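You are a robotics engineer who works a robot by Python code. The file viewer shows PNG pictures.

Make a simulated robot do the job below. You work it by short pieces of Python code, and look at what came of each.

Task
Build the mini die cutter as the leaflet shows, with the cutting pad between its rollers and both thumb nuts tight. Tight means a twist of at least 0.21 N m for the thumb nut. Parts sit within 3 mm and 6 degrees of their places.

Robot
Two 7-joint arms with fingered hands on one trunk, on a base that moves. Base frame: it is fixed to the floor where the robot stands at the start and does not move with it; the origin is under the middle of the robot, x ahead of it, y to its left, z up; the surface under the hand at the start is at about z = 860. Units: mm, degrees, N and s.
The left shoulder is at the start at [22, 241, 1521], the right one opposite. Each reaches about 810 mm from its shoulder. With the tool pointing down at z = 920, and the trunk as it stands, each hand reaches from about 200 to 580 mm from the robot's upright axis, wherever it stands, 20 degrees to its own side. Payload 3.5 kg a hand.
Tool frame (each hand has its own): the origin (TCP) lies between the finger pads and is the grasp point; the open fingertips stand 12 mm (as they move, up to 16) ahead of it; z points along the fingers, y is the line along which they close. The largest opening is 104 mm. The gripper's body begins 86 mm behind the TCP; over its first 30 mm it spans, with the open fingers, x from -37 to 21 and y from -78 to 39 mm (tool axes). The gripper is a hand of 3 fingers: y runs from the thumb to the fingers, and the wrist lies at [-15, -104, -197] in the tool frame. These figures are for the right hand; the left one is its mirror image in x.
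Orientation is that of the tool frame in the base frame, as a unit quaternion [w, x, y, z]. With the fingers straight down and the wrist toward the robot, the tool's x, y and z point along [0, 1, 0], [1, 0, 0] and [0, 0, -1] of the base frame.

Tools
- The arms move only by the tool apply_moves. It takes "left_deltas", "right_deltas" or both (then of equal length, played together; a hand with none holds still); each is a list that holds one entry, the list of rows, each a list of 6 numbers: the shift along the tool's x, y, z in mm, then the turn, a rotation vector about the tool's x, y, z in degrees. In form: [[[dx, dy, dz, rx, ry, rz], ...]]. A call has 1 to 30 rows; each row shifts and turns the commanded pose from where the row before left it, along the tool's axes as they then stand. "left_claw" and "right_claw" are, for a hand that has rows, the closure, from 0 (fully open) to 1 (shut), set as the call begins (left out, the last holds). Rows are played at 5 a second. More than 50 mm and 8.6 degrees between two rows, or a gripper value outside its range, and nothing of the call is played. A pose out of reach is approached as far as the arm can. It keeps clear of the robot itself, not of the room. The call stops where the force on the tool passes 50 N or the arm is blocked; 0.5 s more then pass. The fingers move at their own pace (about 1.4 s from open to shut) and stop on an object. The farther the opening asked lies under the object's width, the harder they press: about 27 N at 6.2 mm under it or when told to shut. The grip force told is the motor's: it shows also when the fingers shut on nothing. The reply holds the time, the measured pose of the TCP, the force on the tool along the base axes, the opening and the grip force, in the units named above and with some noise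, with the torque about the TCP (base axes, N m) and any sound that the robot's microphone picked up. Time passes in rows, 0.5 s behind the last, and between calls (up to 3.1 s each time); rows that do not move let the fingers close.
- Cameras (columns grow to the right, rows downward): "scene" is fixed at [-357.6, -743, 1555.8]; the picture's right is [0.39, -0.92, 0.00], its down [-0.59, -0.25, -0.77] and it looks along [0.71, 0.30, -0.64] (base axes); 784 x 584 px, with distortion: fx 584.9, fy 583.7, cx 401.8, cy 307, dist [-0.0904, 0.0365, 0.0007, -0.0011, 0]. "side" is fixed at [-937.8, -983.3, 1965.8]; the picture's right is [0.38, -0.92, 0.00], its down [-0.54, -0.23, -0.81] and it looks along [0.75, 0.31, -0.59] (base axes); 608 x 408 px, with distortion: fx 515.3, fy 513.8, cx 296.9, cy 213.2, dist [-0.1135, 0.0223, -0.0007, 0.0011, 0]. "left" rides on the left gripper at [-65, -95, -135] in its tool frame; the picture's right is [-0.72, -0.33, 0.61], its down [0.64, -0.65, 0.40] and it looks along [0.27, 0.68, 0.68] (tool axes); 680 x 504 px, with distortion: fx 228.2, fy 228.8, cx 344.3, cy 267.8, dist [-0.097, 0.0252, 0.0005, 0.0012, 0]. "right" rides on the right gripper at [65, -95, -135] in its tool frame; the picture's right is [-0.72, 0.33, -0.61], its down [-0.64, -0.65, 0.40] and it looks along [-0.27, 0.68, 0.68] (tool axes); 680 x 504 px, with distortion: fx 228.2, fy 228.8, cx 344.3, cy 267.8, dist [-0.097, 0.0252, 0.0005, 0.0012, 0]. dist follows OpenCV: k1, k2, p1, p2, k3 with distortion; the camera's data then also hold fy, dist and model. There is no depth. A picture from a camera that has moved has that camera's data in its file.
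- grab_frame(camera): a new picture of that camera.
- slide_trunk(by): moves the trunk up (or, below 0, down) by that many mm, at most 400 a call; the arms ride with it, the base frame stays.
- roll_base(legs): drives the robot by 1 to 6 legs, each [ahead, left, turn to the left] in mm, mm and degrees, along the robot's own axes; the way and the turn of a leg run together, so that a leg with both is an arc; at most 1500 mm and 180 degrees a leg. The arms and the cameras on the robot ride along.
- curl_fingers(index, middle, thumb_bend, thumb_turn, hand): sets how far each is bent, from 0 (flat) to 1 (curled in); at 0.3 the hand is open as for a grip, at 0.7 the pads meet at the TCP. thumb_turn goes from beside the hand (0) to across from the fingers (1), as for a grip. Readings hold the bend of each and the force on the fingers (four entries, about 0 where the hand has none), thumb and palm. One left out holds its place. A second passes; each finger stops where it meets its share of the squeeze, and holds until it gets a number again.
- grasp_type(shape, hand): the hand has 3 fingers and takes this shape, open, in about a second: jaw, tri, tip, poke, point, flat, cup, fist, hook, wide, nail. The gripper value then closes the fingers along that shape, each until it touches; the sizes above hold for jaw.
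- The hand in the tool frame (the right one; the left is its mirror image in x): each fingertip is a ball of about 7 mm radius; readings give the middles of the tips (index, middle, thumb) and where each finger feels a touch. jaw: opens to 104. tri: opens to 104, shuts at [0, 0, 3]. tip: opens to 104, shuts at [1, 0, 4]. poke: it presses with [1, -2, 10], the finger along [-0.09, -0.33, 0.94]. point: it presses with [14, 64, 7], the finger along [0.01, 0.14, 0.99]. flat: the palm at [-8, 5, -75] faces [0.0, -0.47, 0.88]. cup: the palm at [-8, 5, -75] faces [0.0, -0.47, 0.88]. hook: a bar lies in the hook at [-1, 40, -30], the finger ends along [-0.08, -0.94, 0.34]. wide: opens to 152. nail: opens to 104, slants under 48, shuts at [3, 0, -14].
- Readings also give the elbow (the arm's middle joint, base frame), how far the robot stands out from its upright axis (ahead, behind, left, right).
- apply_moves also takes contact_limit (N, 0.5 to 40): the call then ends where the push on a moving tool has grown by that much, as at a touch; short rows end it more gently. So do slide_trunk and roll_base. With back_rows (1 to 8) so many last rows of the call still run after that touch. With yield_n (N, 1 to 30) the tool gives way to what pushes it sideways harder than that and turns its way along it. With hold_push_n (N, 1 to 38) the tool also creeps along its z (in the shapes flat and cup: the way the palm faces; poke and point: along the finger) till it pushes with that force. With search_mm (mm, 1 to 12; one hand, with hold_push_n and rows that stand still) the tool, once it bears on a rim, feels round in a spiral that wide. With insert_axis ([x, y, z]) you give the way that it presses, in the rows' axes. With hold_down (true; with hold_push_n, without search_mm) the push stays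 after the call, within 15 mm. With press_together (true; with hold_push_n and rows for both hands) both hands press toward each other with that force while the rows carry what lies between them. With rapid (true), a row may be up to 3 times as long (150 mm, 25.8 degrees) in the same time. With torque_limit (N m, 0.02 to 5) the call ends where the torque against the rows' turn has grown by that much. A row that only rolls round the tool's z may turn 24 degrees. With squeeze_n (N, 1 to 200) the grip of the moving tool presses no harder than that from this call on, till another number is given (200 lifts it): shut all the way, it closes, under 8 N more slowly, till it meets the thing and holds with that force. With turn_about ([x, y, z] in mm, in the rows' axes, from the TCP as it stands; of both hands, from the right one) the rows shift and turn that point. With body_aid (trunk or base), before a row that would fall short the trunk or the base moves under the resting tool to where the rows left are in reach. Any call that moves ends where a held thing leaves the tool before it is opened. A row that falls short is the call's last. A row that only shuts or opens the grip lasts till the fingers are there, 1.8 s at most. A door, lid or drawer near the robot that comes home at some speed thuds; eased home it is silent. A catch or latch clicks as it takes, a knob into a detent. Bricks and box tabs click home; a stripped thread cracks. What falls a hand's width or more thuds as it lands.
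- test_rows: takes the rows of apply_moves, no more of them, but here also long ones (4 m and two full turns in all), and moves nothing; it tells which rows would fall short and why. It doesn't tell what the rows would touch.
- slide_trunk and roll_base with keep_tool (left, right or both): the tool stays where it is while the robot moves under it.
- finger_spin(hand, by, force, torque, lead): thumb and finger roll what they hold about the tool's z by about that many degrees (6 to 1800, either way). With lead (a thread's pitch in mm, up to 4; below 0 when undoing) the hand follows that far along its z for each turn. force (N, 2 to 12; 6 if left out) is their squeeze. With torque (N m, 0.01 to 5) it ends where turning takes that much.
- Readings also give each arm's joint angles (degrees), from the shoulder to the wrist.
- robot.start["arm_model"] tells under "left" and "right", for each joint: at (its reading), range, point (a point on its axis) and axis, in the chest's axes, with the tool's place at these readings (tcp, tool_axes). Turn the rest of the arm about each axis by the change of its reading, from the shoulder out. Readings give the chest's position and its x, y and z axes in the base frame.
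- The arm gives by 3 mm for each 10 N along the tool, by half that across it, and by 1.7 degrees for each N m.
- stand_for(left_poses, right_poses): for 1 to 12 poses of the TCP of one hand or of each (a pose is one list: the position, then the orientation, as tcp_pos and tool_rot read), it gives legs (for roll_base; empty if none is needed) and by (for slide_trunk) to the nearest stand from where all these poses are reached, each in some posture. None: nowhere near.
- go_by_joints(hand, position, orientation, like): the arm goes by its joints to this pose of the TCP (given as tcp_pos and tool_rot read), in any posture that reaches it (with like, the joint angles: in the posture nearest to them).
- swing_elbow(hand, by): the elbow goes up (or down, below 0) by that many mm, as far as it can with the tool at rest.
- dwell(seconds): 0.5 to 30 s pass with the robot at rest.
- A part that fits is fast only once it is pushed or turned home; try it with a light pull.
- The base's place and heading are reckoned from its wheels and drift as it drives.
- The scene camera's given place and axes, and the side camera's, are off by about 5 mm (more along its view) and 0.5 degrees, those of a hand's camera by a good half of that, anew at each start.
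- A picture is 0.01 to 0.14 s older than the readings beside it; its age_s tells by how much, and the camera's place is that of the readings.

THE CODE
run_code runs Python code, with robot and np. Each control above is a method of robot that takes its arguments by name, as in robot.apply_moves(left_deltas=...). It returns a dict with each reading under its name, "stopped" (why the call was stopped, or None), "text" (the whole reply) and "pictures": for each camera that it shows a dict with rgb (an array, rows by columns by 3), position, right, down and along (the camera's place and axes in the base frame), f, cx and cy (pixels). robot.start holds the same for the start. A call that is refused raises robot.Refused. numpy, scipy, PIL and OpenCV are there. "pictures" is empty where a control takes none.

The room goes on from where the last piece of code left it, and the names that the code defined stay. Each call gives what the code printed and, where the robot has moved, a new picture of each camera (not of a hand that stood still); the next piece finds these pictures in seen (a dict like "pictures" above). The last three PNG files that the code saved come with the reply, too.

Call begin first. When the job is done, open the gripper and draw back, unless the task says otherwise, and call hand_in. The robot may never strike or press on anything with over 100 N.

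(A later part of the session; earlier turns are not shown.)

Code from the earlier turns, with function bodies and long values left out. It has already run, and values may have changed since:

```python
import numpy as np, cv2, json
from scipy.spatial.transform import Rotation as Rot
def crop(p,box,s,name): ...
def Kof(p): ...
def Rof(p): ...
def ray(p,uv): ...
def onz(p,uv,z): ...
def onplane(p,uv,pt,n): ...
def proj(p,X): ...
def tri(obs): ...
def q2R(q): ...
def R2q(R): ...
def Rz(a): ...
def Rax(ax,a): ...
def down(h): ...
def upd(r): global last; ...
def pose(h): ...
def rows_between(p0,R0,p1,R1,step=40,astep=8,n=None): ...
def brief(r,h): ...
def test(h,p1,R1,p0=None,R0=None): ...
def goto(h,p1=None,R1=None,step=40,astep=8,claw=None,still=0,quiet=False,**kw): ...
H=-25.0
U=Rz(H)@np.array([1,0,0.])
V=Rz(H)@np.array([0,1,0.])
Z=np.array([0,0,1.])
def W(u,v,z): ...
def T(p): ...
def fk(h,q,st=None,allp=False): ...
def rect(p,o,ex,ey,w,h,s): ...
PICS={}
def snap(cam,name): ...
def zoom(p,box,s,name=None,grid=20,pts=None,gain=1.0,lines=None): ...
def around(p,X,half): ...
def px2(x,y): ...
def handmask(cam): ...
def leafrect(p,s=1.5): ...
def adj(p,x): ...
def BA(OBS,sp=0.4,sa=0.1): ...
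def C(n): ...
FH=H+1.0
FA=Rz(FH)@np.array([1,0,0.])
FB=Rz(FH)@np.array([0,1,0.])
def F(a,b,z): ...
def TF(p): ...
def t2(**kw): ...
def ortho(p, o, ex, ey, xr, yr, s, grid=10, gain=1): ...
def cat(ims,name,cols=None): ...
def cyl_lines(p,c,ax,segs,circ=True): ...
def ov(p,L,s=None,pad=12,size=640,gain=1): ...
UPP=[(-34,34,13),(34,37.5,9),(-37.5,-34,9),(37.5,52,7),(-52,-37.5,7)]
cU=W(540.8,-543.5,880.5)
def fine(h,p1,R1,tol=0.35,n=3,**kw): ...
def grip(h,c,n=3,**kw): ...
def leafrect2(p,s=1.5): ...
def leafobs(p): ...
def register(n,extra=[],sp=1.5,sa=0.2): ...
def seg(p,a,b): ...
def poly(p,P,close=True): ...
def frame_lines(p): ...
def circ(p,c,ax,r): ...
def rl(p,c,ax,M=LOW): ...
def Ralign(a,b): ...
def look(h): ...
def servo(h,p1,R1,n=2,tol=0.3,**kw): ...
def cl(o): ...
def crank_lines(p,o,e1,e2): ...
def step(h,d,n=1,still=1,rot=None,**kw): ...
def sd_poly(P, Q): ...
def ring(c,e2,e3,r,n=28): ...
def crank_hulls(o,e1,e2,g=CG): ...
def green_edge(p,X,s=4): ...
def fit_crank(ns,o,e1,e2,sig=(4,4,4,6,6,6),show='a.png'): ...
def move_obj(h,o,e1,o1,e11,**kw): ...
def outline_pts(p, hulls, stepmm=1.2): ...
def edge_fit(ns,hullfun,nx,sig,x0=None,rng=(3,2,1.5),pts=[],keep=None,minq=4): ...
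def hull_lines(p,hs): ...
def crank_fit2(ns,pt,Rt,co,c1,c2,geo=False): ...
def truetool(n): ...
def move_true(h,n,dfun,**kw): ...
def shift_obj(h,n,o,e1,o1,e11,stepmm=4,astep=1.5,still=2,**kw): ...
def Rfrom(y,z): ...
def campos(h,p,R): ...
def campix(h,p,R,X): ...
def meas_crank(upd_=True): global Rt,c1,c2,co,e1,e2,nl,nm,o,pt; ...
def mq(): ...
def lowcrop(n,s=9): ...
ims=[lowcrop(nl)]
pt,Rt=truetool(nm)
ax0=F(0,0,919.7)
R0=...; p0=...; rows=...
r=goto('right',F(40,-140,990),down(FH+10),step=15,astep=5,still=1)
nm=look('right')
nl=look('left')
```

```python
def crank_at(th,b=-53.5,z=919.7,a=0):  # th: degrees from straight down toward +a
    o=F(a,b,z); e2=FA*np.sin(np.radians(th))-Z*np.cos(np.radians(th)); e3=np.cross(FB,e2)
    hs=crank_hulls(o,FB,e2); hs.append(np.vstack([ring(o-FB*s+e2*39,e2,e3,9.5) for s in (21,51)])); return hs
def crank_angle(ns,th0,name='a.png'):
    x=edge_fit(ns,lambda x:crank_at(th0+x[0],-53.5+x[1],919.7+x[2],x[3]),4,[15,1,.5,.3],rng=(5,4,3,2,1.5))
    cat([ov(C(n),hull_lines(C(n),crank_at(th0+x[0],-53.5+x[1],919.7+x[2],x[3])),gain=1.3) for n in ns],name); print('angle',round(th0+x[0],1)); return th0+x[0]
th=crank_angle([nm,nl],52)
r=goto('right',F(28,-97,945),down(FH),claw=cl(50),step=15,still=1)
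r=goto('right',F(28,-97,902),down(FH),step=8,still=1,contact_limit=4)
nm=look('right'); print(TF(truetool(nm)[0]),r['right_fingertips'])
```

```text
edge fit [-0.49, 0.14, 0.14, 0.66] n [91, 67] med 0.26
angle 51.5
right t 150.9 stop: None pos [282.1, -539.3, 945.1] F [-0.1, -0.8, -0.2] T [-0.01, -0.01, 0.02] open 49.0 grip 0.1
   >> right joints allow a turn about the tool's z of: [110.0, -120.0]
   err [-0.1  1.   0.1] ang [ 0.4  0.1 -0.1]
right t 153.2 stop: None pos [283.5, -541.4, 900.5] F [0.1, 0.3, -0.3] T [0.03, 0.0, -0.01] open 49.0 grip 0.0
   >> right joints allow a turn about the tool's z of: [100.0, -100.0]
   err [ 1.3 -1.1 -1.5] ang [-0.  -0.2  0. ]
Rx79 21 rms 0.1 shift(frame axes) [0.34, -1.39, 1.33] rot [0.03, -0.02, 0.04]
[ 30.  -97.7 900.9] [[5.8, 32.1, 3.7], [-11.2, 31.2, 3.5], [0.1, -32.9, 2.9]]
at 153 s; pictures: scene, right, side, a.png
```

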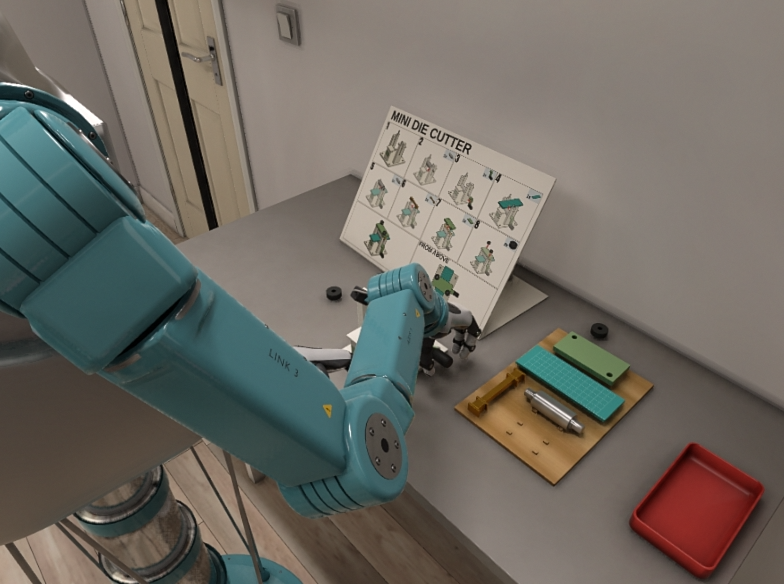

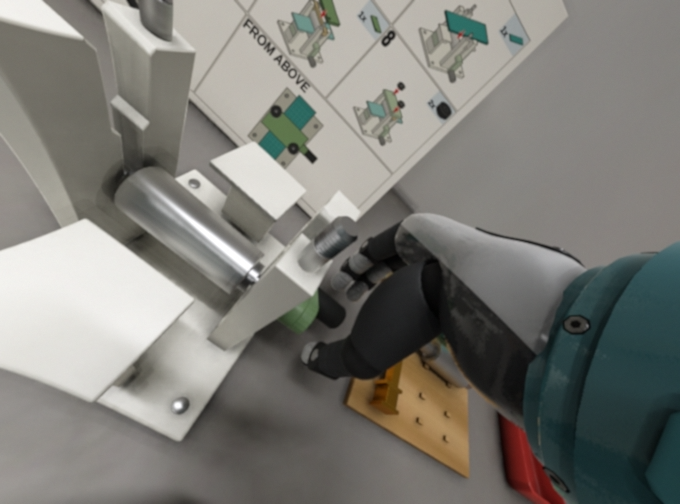

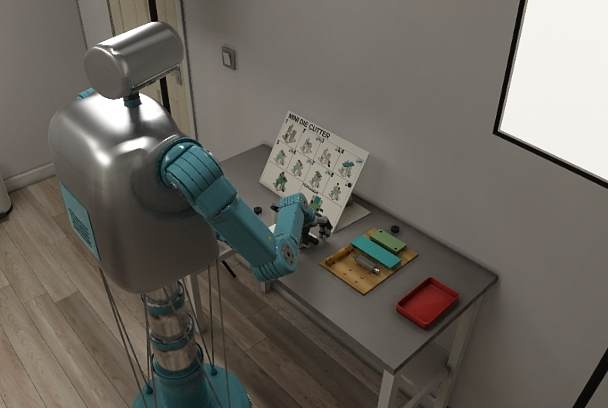

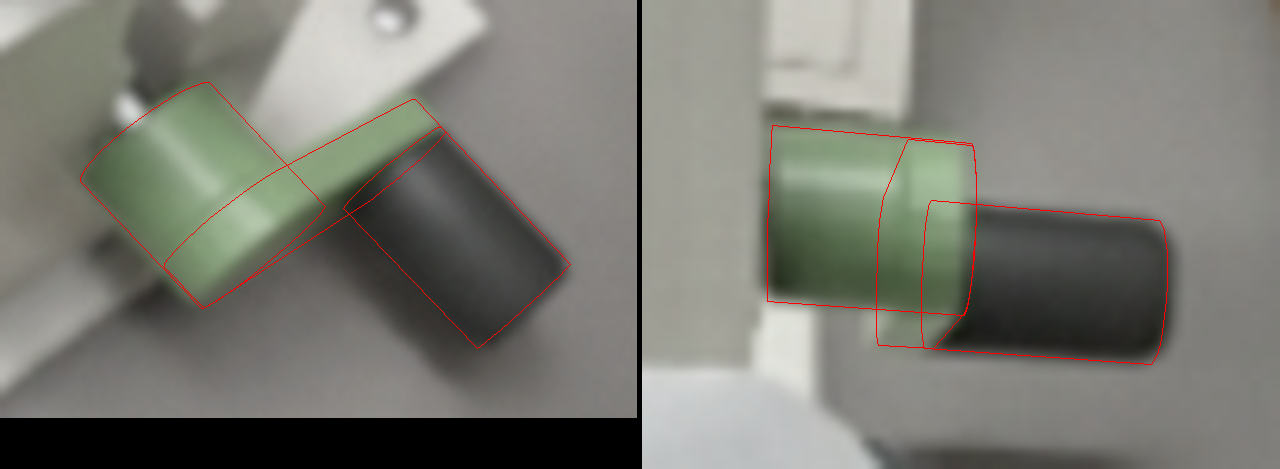

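```python
p,R=pose('left')
r=goto('left',W(295,-230,935),Rz(8)@Rax(U,-45)@down(H),step=20,astep=5,contact_limit=8)
r=goto('left',W(345,-140,1000),down(H+5),step=20,astep=5,still=1,contact_limit=8)
def path(h,pts,R=None,start=None,still=1,stepmm=3,**kw):
    p0,R0=start; rows=[]
    for q in pts: rows+=rows_between(p0,R0,q,R0 if R is None else R,stepmm); p0=q; R0=R0 if R is None else R
    r=upd(robot.apply_moves(**{h+'_deltas':[rows+[[0.]*6]*still]},**kw)); brief(r,h); return r
def tcp_for(th,b=-97): return F(0.5+39*np.sin(np.radians(th))+16.2-32,b,919.7-39*np.cos(np.radians(th))+2.5+3.7)
nm=look('right')
r=path('right',[tcp_for(t) for t in (52,40,30,20,8)],start=truetool(nm),stepmm=3,contact_limit=5)
nm=look('right'); nl=look('left'); print(TF(truetool(nm)[0]))
th=crank_angle([nm,nl],8)
```

```text
left t 160.0 stop: None pos [171.7, -333.1, 935.1] F [-0.1, 0.1, -0.7] T [-0.02, -0.04, -0.01] open 25.5 grip 0.0
   >> left joints allow a turn about the tool's z of: [300.0, -120.0]
   err [1.5 0.  0.1] ang [0.2 0.3 0.2]
left t 165.2 stop: None pos [250.3, -273.2, 999.5] F [0.2, -0.3, -0.1] T [-0.01, 0.0, -0.03] open 25.5 grip 0.0
   >> left joints allow a turn about the tool's z of: [270.0, -40.0]
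   err [-3.2 -0.5 -0.5] ang [ 0.1  0.3 -0. ]
Rx80 21 rms 0.09 shift(frame axes) [0.32, -1.4, 1.41] rot [0.03, -0.02, 0.06]
right t 169.0 stop: None pos [246.1, -524.1, 885.8] F [0.2, -0.4, 0.4] T [-0.02, -0.02, -0.02] open 49.0 grip 0.0
   >> right joints allow a turn about the tool's z of: [80.0, -120.0]
Rx81 19 rms 0.09 shift(frame axes) [-0.46, -0.34, 0.52] rot [0.06, -0.05, 0.06]
Lx82 58 rms 0.06 shift(frame axes) [0.46, -0.91, -0.11] rot [0.09, 0.04, 0.06]
[-10.2 -97.7 887.3]
edge fit [-2.12, 2.28, 4.14, -3.65] n [70, 37] med 0.28
angle 5.9
at 169 s; pictures: scene, right, left, side, a.png
```

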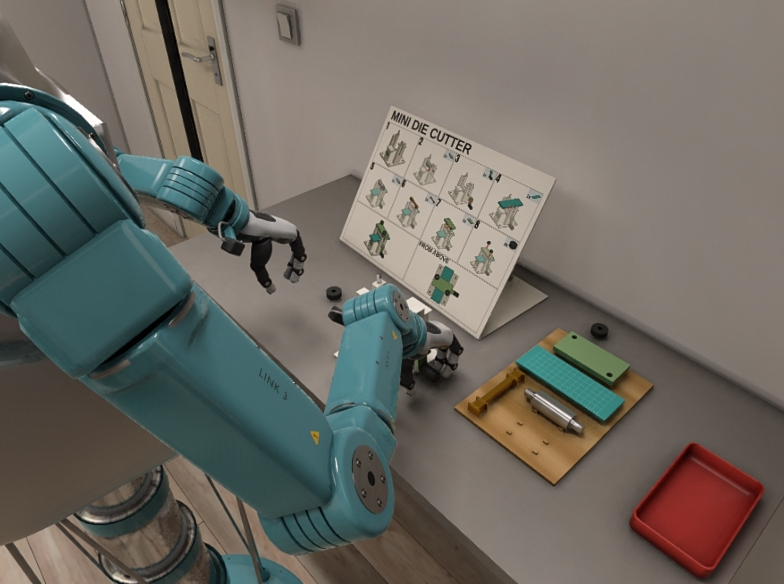

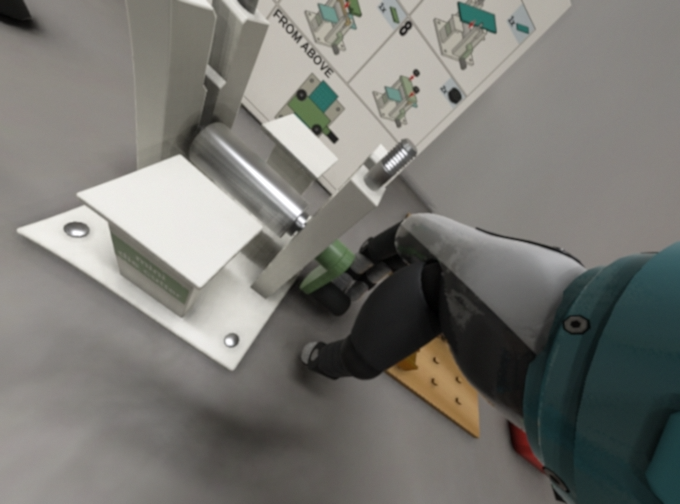

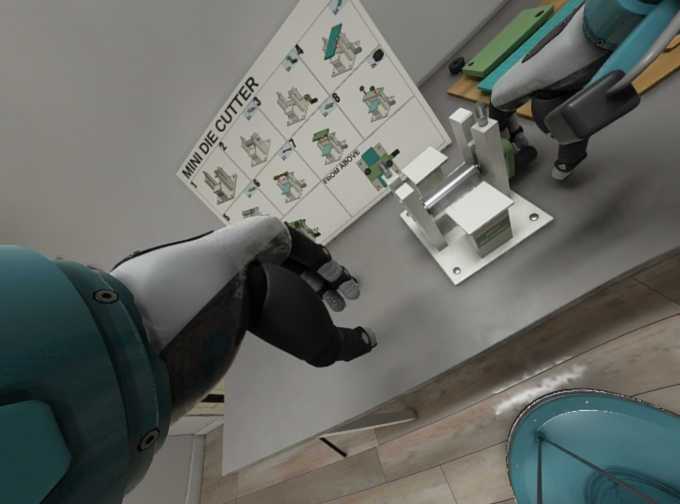

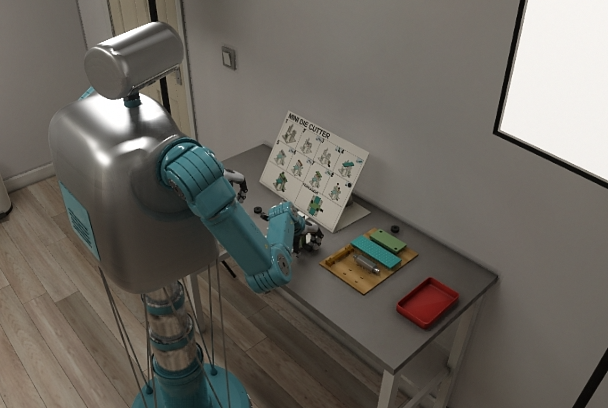

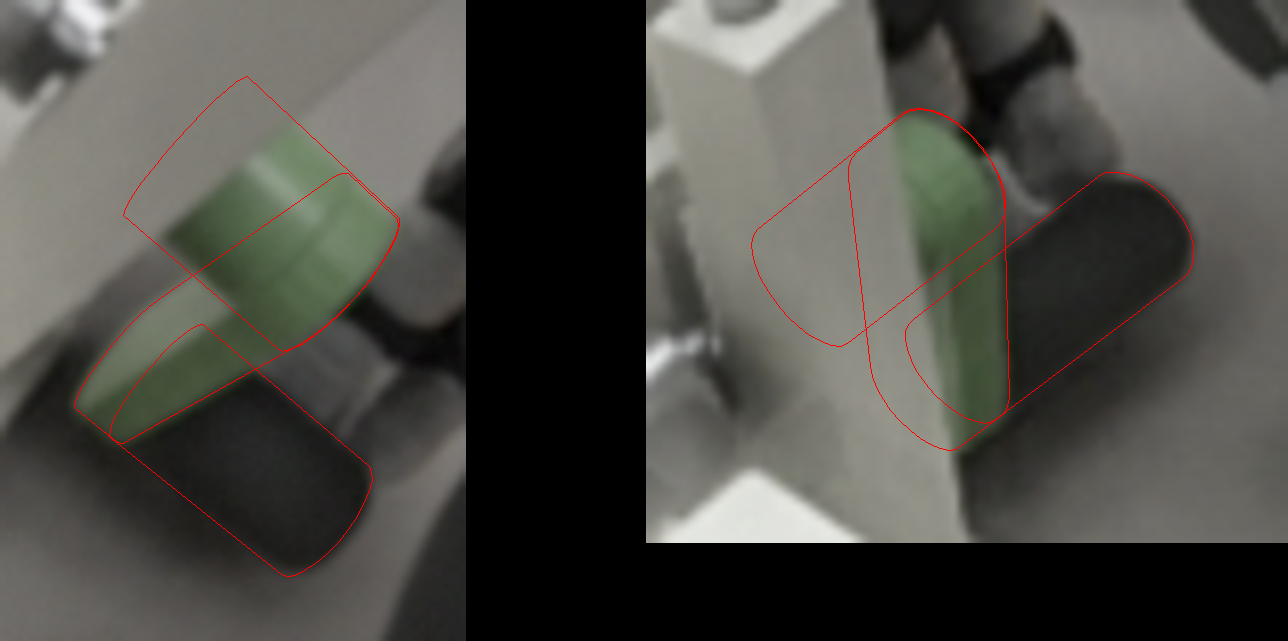

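```python
def crank_angle(ns,th0,name='a.png'):
    g=lambda x:crank_at(th0+x[0],-53.5+x[1],919.8+x[2],0.3+x[3])
    x=edge_fit(ns,g,4,[15,.5,.1,.1],rng=(5,4,3,2,1.5))
    cat([ov(C(n),hull_lines(C(n),g(x)),gain=1.3) for n in ns],name); print('angle',round(th0+x[0],1)); return th0+x[0]
th=crank_angle([nm],6)
r=step('right',-FA*np.clip(th*0.68,0,5),n=4,still=1,contact_limit=4); brief(r,'right')
r=step('right',FA*12,n=3,still=0)
r=step('right',-FB*25+Z*6,n=3,still=0)
r=goto('right',F(20,-135,960),down(FH),step=20)
r=goto('right',F(70,-190,950),down(FH+35),step=20,still=2)
nm=look('right'); th=crank_angle([nm],0)
```

```text
edge fit [-1.51, 1.46, 0.58, -0.0] n [64] med 0.24
angle 4.5
right t 170.2 stop: None pos [242.7, -522.1, 886.8] F [0.4, -0.3, 0.3] T [0.01, -0.04, 0.03] open 49.0 grip 0.0
   >> right joints allow a turn about the tool's z of: [80.0, -130.0]
right t 173.2 stop: None pos [259.7, -571.3, 960.2] F [0.7, 0.4, -0.7] T [0.0, -0.01, -0.03] open 49.0 grip 0.1
   >> right joints allow a turn about the tool's z of: [130.0, -130.0]
   err [0.3 0.4 0.2] ang [-0.2  0.1  0.1]
right t 174.9 stop: None pos [284.1, -641.9, 949.1] F [-0.6, -0.1, 0.7] T [0.0, -0.01, -0.04] open 49.0 grip 0.1
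   >> left_mean force: [-0.05, -0.08, -0.51]
   >> right_mean force: [0.26, 0.14, 0.11]
   >> right joints allow a turn about the tool's z of: [140.0, -50.0]
   err [ 1.4  0.4 -0.9] ang [ 0.1  0.1 -0.4]
Rx83 40 rms 0.09 shift(frame axes) [1.99, 1.66, -0.65] rot [0.07, -0.05, -0.04]
edge fit [-0.6, -0.81, 1.53, -0.02] n [113] med 0.4
angle -0.6
at 175 s; pictures: scene, right, side, a.png
```

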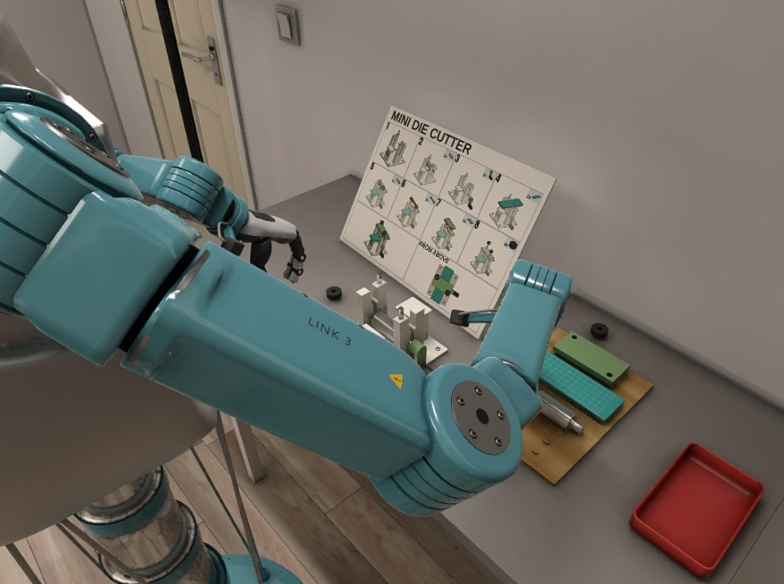

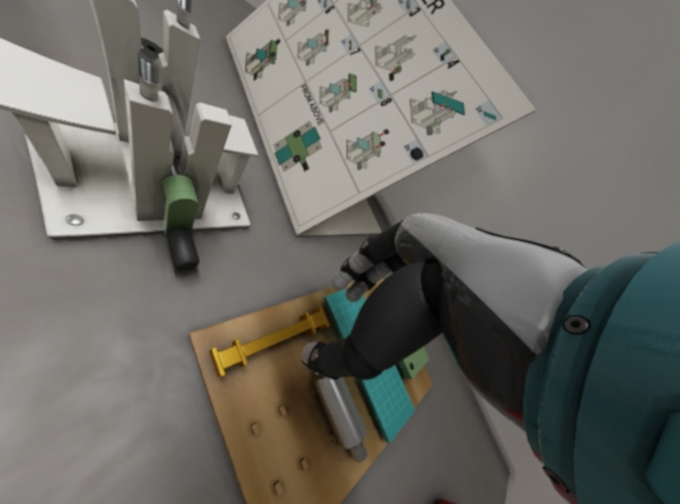

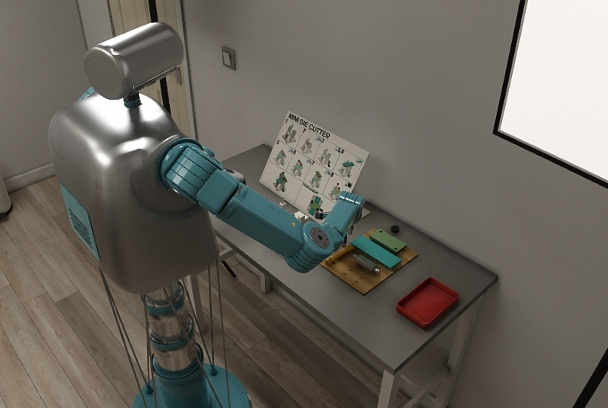

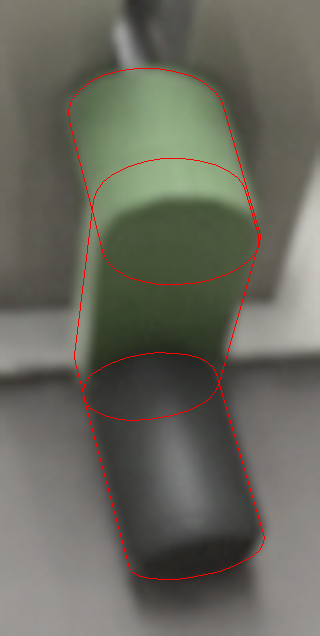

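```python
t2(R1=(389,212),R2=(222,430),L2=(1012,312),L3=(978,274))
t2(R1=(461,195),R2=(337,371),L2=(964,279),L3=(905,268))
t2(R1=(646,375),R2=(600,582),L2=(1224,86),L3=(1008,115))
t2(R1=(612,412),R2=(547,668),L2=(1349,79),L3=(1094,91))
def box(c,R,sz): return np.array([c+R@(np.array([i,j,k])*np.array(sz)/2) for i in(-1,1) for j in(-1,1) for k in(-1,1)])
def boxlines(p,B): return [seg(p,B[i],B[j]) for i in range(8) for j in range(i) if bin(i^j).count('1')==1]
g=lambda x:[box(W(606+x[0],-524+x[1],880+x[2]),Rz(FH+x[3]),(58+x[4],168+x[5],6+x[6]))]
ns=['R1','R2','L2','L3','R6']
x=edge_fit(ns,g,7,[3,3,3,1,2,2,2],rng=(4,3,2,1.5)); PADB=g(x)[0]
cat([ov(C(n),boxlines(C(n),PADB)) for n in ns[:4]],'a.png',2)
```

```text
[ 120.3 -167.   881.6] [ 577.6 -438.8  881.6] [1.0, 0.6, 2.3, 1.9]
[ 177.3 -168.5  884.9] [ 634.6 -439.3  884.9] [1.0, 1.1, 1.5, 1.3]
[ 177.2 -336.2  883.3] [ 637.4 -606.9  883.3] [1.0, 0.7, 0.2, 0.7]
[ 120.5 -336.   882.3] [ 580.7 -607.8  882.3] [0.8, 0.8, 0.8, 0.4]
edge fit [1.38, 1.13, 3.27, -0.28, 0.32, 0.79, -5.76] n [224, 327, 298, 188, 114] med 0.25
at 175 s; pictures: a.png
```

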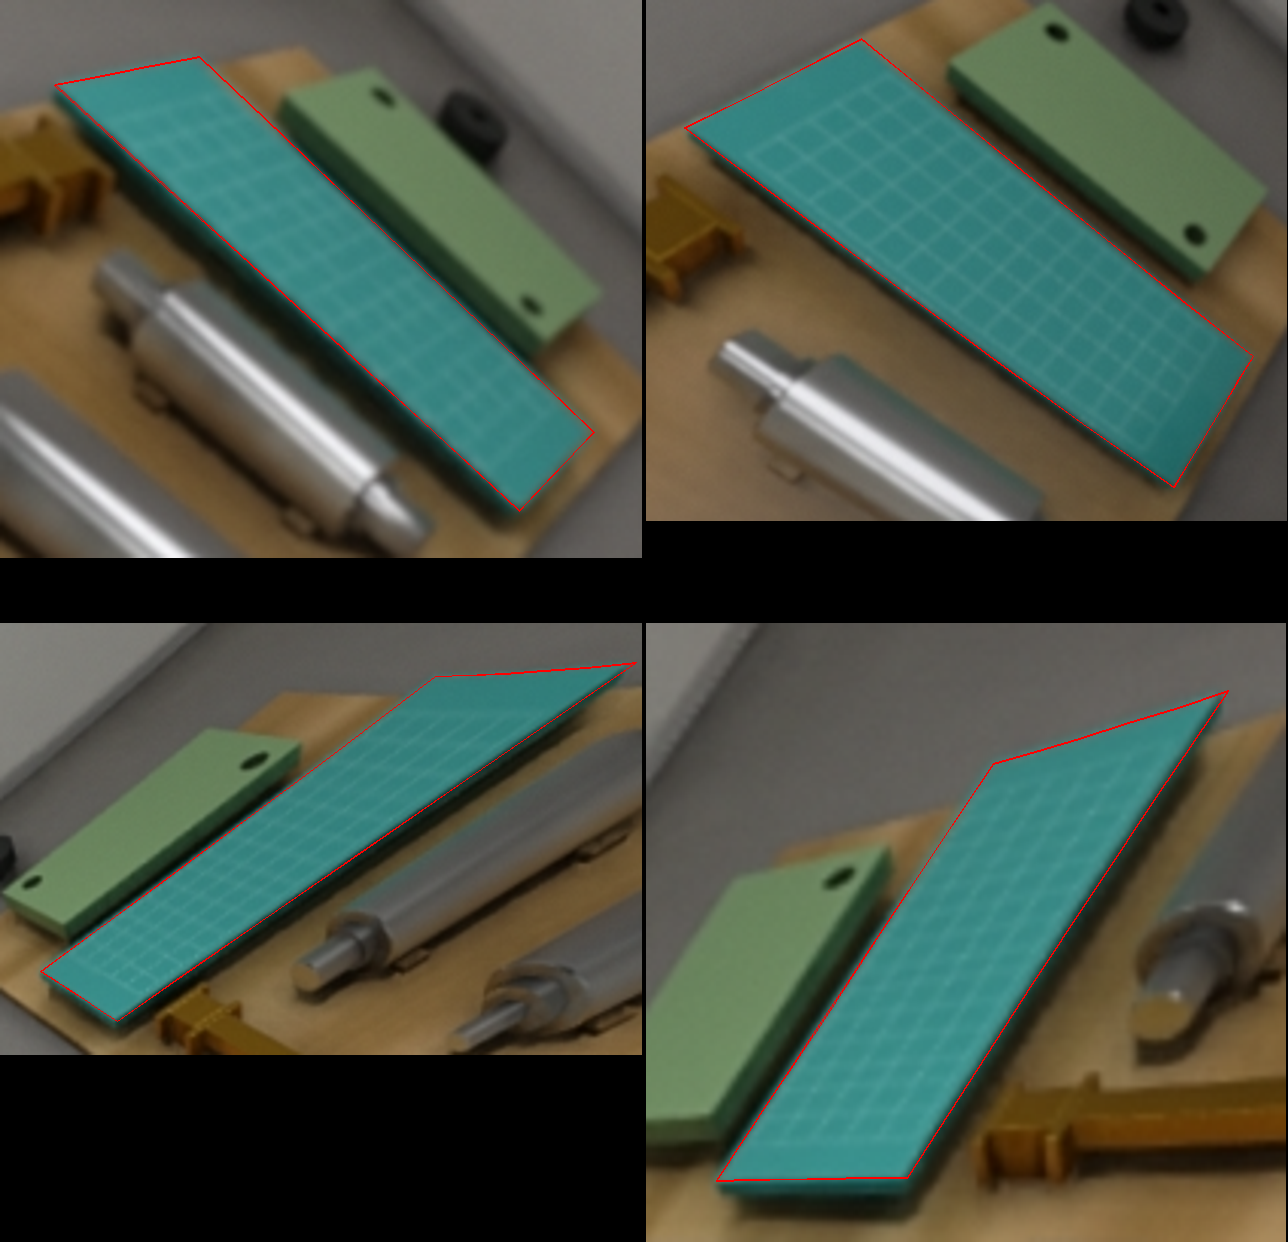

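```python
PADC=W(607.4,-522.9,883.4); PADH=FH-0.28
cat([ortho(C(n),W(0,-438.7,0),-U,Z,(-720,-560),(855,900),8,grid=5 if 0 else 10) for n in ('L3','L1')]+[ortho(C('R12'),W(579,0,0),-V,Z,(450,615),(855,900),8,gain=1.5)],'a.png',1)
cat([ortho(C(n),W(0,-446,0),-U,Z,(-580,-440),(855,900),9,gain=1.5) for n in ('L3','L4')]+[ortho(C('R1'),W(0,-468,0),U,Z,(440,580),(855,900),9,gain=1.5)],'b.png',1)
```

```text
at 175 s; pictures: a.png, b.png
```

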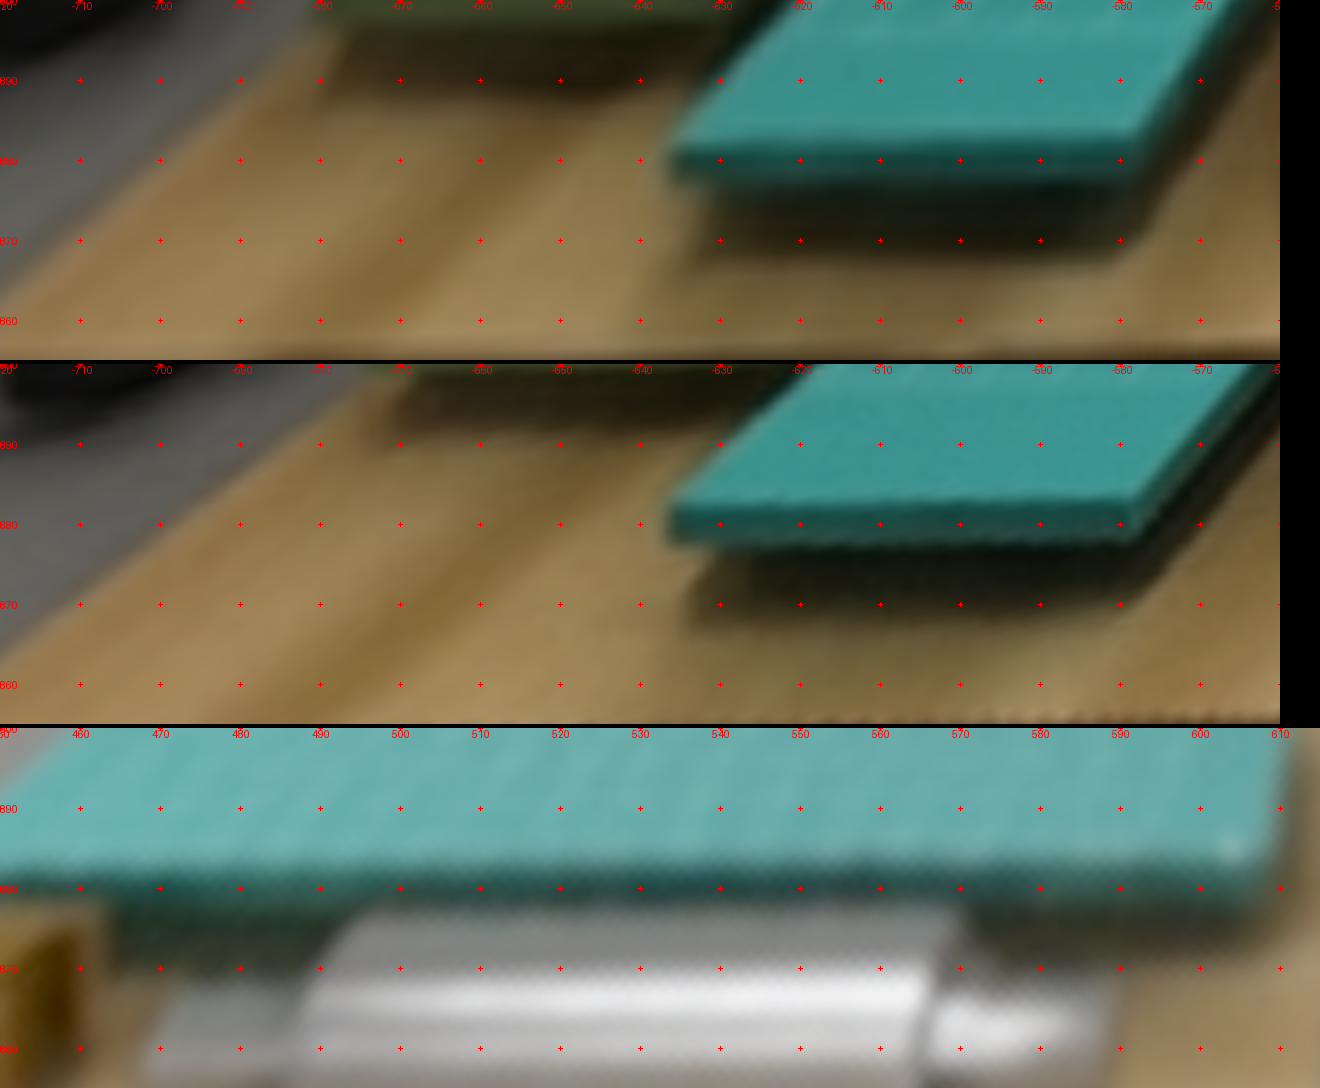

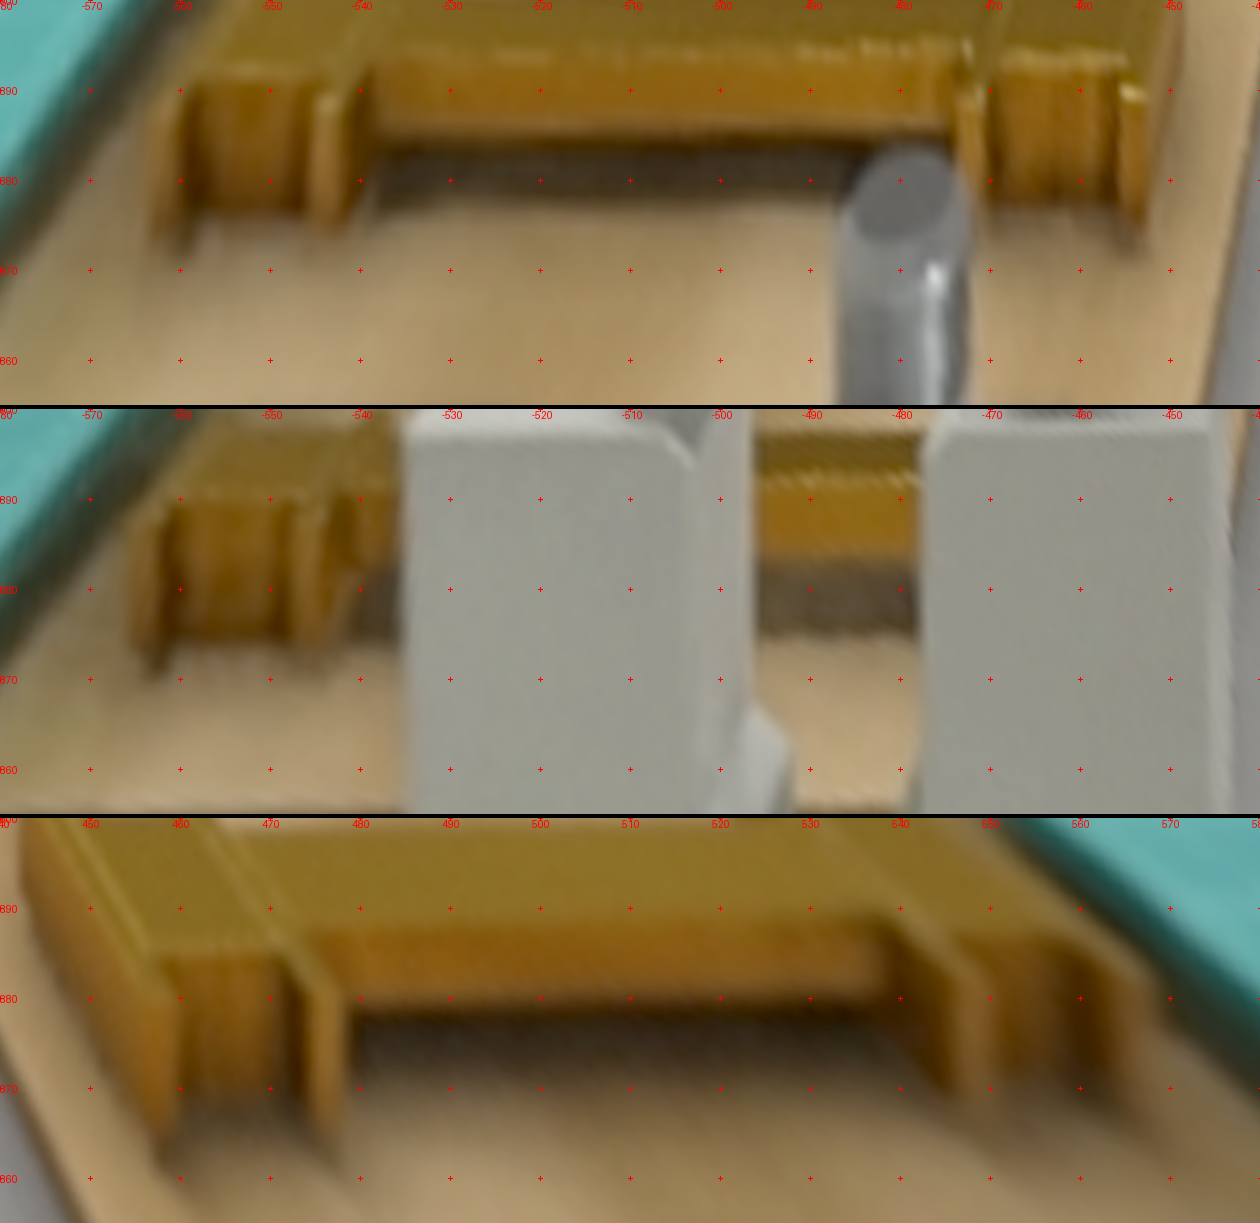

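```python
r=goto('right',W(520,-520,1000),down(FH),step=25)
r=upd(robot.slide_trunk(by=-90,keep_tool='both')); print(r['stopped'],r['chest position'],r['chest axes'],r['stands out'],r['right_tcp_pos'],r['left_tcp_pos'])
PA=Rz(PADH)@np.array([1,0,0.]);PB=Rz(PADH)@np.array([0,1,0.])
pp=PADC-PB*67-Z*2.5+Z*3
print(T(pp)); print(test('right',pp,down(PADH)))
print(test('right',F(67,0,938),down(FH+90)))
print(test('right',W(678,-516,886),down(FH)))
print(test('right',W(767,-488,876),down(FH)))
```

```text
right t 176.3 stop: None pos [250.6, -692.7, 1001.5] F [-0.9, -0.1, 0.1] T [0.03, 0.03, 0.02] open 49.0 grip 0.1
   >> right joints allow a turn about the tool's z of: [130.0, -100.0]
   err [-0.9 -1.7  1.5] ang [ 0.3 -0.1 -0.1]
None [-79.2, -221.1, 1301.5] [[0.9039, -0.4228, -0.0643], [0.4237, 0.9058, 0.0], [0.0582, -0.0273, 0.9979]] [587.0, 240.0, 425.0, 534.0] [250.9, -692.4, 1001.7] [250.5, -272.6, 1000.0]
[ 608.2 -589.9  883.9]
every row is in reach
right fingertips at the last pose, as now bent (base frame): [[333.0, -798.0, 878.0], [326.0, -814.0, 878.0], [271.0, -777.0, 879.0]]
every row is in reach
right fingertips at the last pose, as now bent (base frame): [[364.0, -435.0, 933.0], [379.0, -442.0, 933.0], [343.0, -497.0, 934.0]]
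every row is in reach
right fingertips at the last pose, as now bent (base frame): [[428.0, -761.0, 880.0], [421.0, -776.0, 880.0], [366.0, -740.0, 881.0]]
right hand would fall short: row 6, 7 (row 6: the arm is stretched; short by 41.0 mm and 0.0 degrees; the last pose is in reach with the trunk moved by -300.0 mm; with body_aid the robot looks for a place from which the rows are in reach)
right fingertips at the last pose, as now bent (base frame): [[520.0, -773.0, 870.0], [514.0, -788.0, 870.0], [459.0, -752.0, 871.0]]
at 178 s; pictures: scene, right, side
```

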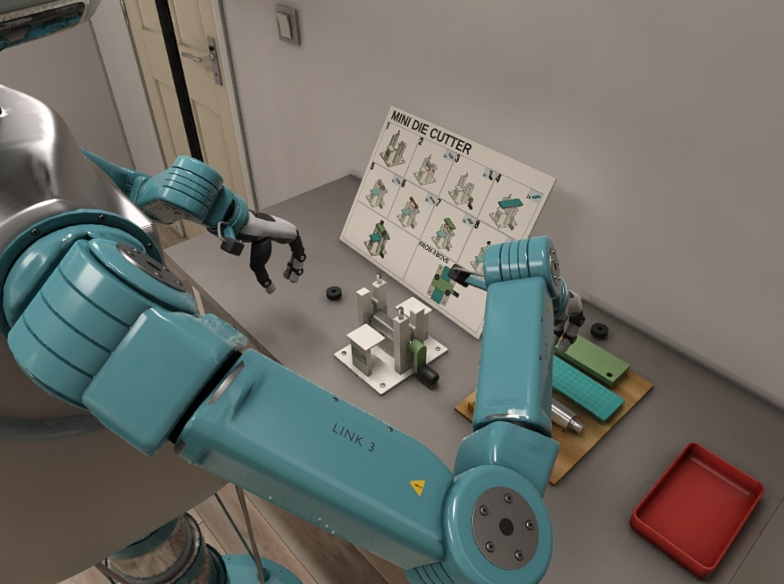

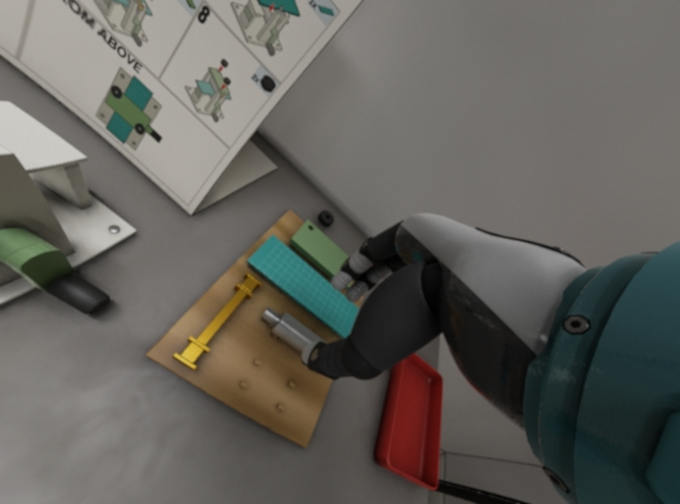

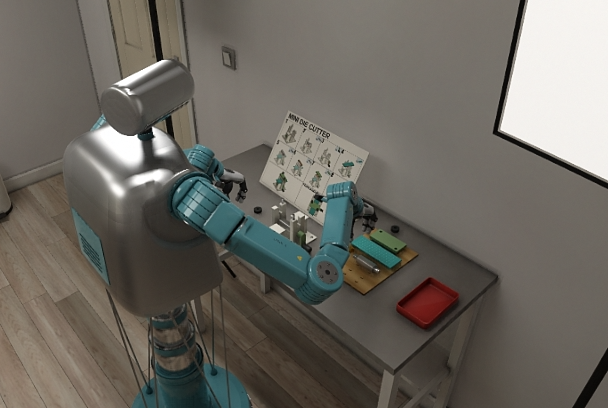

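```python
r=goto('right',pp+Z*80,down(PADH),claw=cl(68),step=30)
r=goto('right',pp+Z*22,down(PADH),step=12,still=2); print(r['right_fingertips'])
def pad_at(c,R): return [box(c-R[:,2]*2.5,R,(58.2,168.8,5))]
def reg_board(n,sp=2,sa=.2):
    # register a picture on the board's corners/parts when the leaflet is hardly in view
    pass
nm=look('right'); pt,Rt=truetool(nm); print(down(PADH).T@(pt-pp))
ov(C(nm),boxlines(C(nm),pad_at(PADC,Rz(PADH))[0])+cyl_lines(C(nm),cU,FB,UPP),size=1000).save('a.png')
```

```text
right t 179.5 stop: None pos [302.8, -792.0, 962.1] F [0.6, -0.1, -0.3] T [0.04, 0.0, 0.01] open 65.8 grip 0.1
   >> right joints allow a turn about the tool's z of: [90.0, -50.0]
   err [ 0.8 -0.3 -1.8] ang [0.3 0.  0.2]
right t 181.0 stop: None pos [301.0, -790.0, 906.7] F [0.0, 0.0, -0.1] T [0.0, 0.03, -0.01] open 65.8 grip 0.1
   >> left_mean force: [-0.34, -0.43, 0.31]
   >> right_mean force: [0.2, -0.05, -0.21]
   >> right joints allow a turn about the tool's z of: [80.0, -40.0]
   err [-1.   1.7  0.8] ang [0. 0. 0.]
[[5.7, 40.4, 3.6], [-11.5, 41.2, 4.2], [0.6, -42.9, 3.3]]
Rx84 no leaflet
[  0.3  -1.7 -21.8]
at 181 s; pictures: scene, right, side, a.png
```

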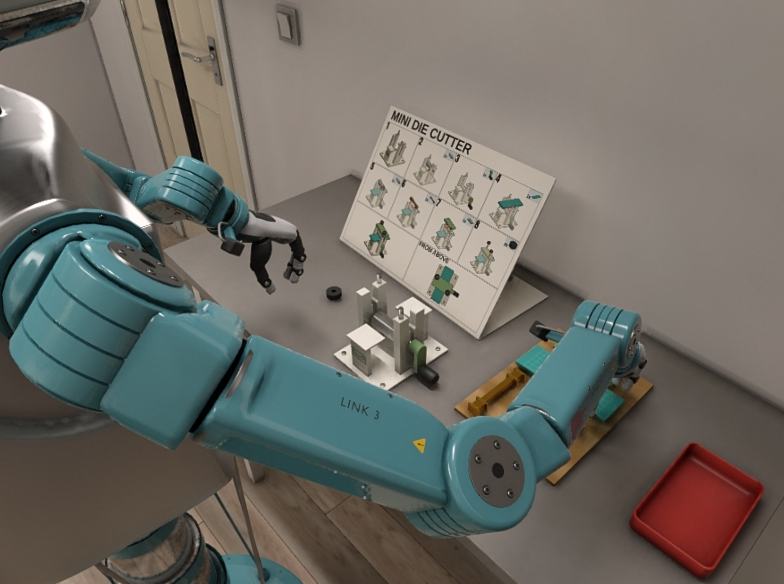

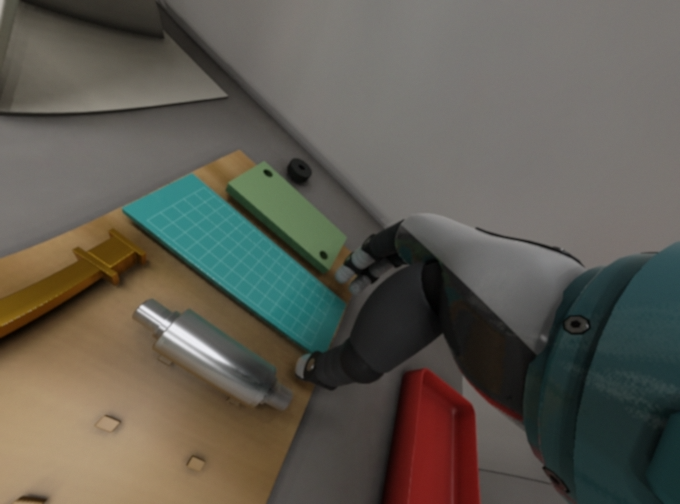

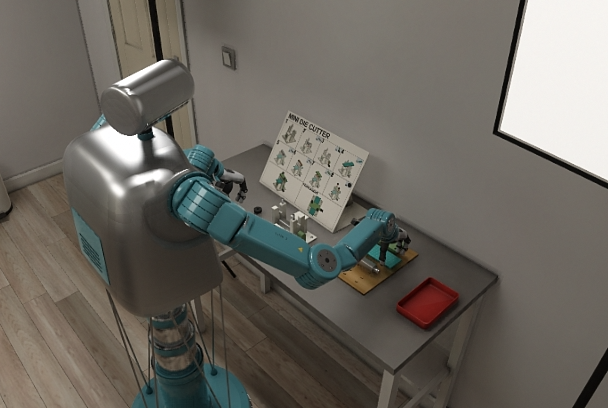

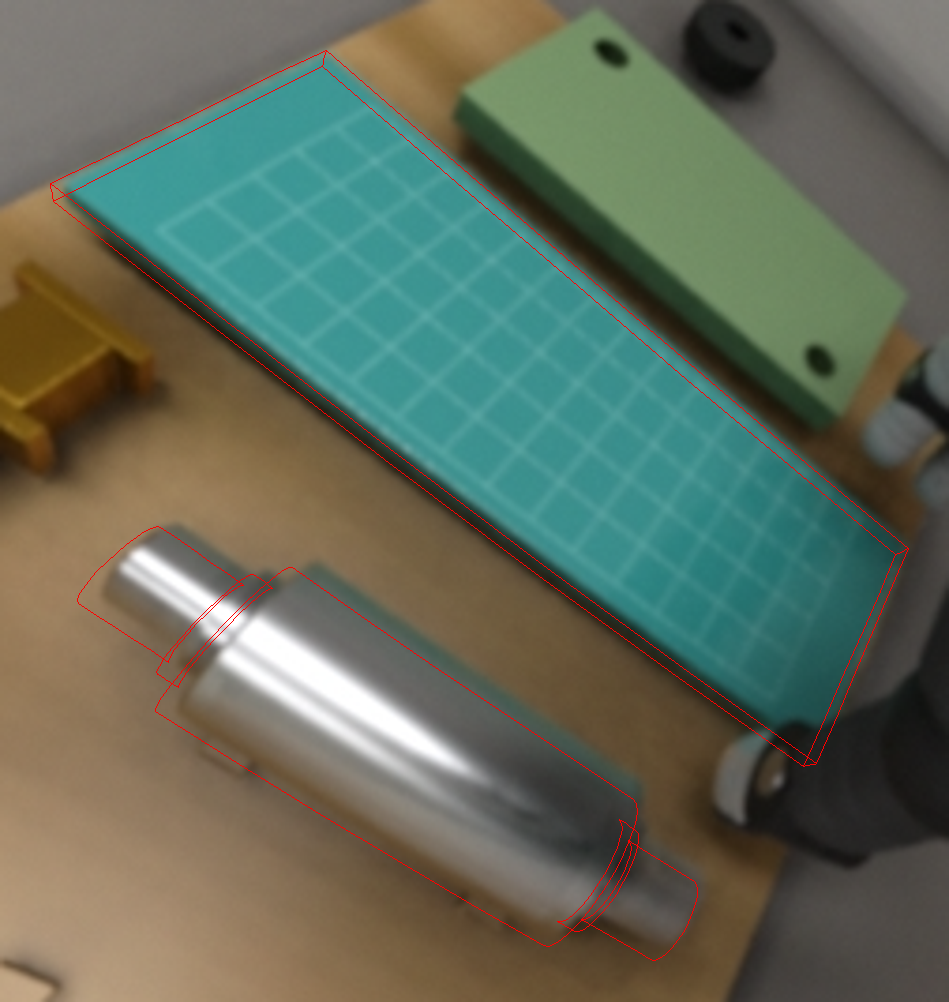

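```python
def face(c,R,w,l): return np.array([c+R@np.array([i*w/2,j*l/2,0]) for i,j in((-1,-1),(-1,1),(1,1),(1,-1))])
def fit_face(ns,c,R,w,l,sig,rng=(5,3,2,1.5),name='a.png',maskhand=True):
    un=lambda x:(c+R@x[:3],R@Rot.from_rotvec(np.radians(x[3:6])).as_matrix())
    x=edge_fit(ns,lambda x:[face(*un(x),w,l)],6,sig,rng=rng)
    if name: cat([ov(C(n),poly(C(n),face(*un(x),w,l)),size=640 if len(ns)>1 else 900) for n in ns],name,2 if len(ns)>1 else 1)
    return un(x)
c_,R_=fit_face([nm],PADC,Rz(PADH),58.2,168.8,[2,2,2,.15,.15,.4])
tg=c_-R_[:,1]*67+Z*0.7; e=tg-pt; print(down(PADH).T@e)
r=step('right',e+Z*8,n=4,still=1,contact_limit=4); brief(r,'right')
nm=look('right'); pt,Rt=truetool(nm); c_,R_=fit_face([nm],c_,R_,58.2,168.8,[2,2,2,.15,.15,.4]); tg=c_-R_[:,1]*67+Z*0.7; e=tg-pt; print(down(PADH).T@e)
```

```text
edge fit [1.82, 0.15, -1.55, -0.27, 0.06, 0.13] n [376] med 0.0
[-0.1  3.7 22.8]
right t 182.2 stop: None pos [303.8, -792.1, 891.3] F [-0.2, 0.7, 0.0] T [0.01, 0.04, -0.03] open 65.8 grip 0.0
   >> right joints allow a turn about the tool's z of: [80.0, -40.0]
Rx85 no leaflet
edge fit [0.13, 0.64, 2.75, 0.1, 0.03, -0.02] n [402] med 0.01
[0.2 0.4 8.1]
at 182 s; pictures: scene, right, side, a.png
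```

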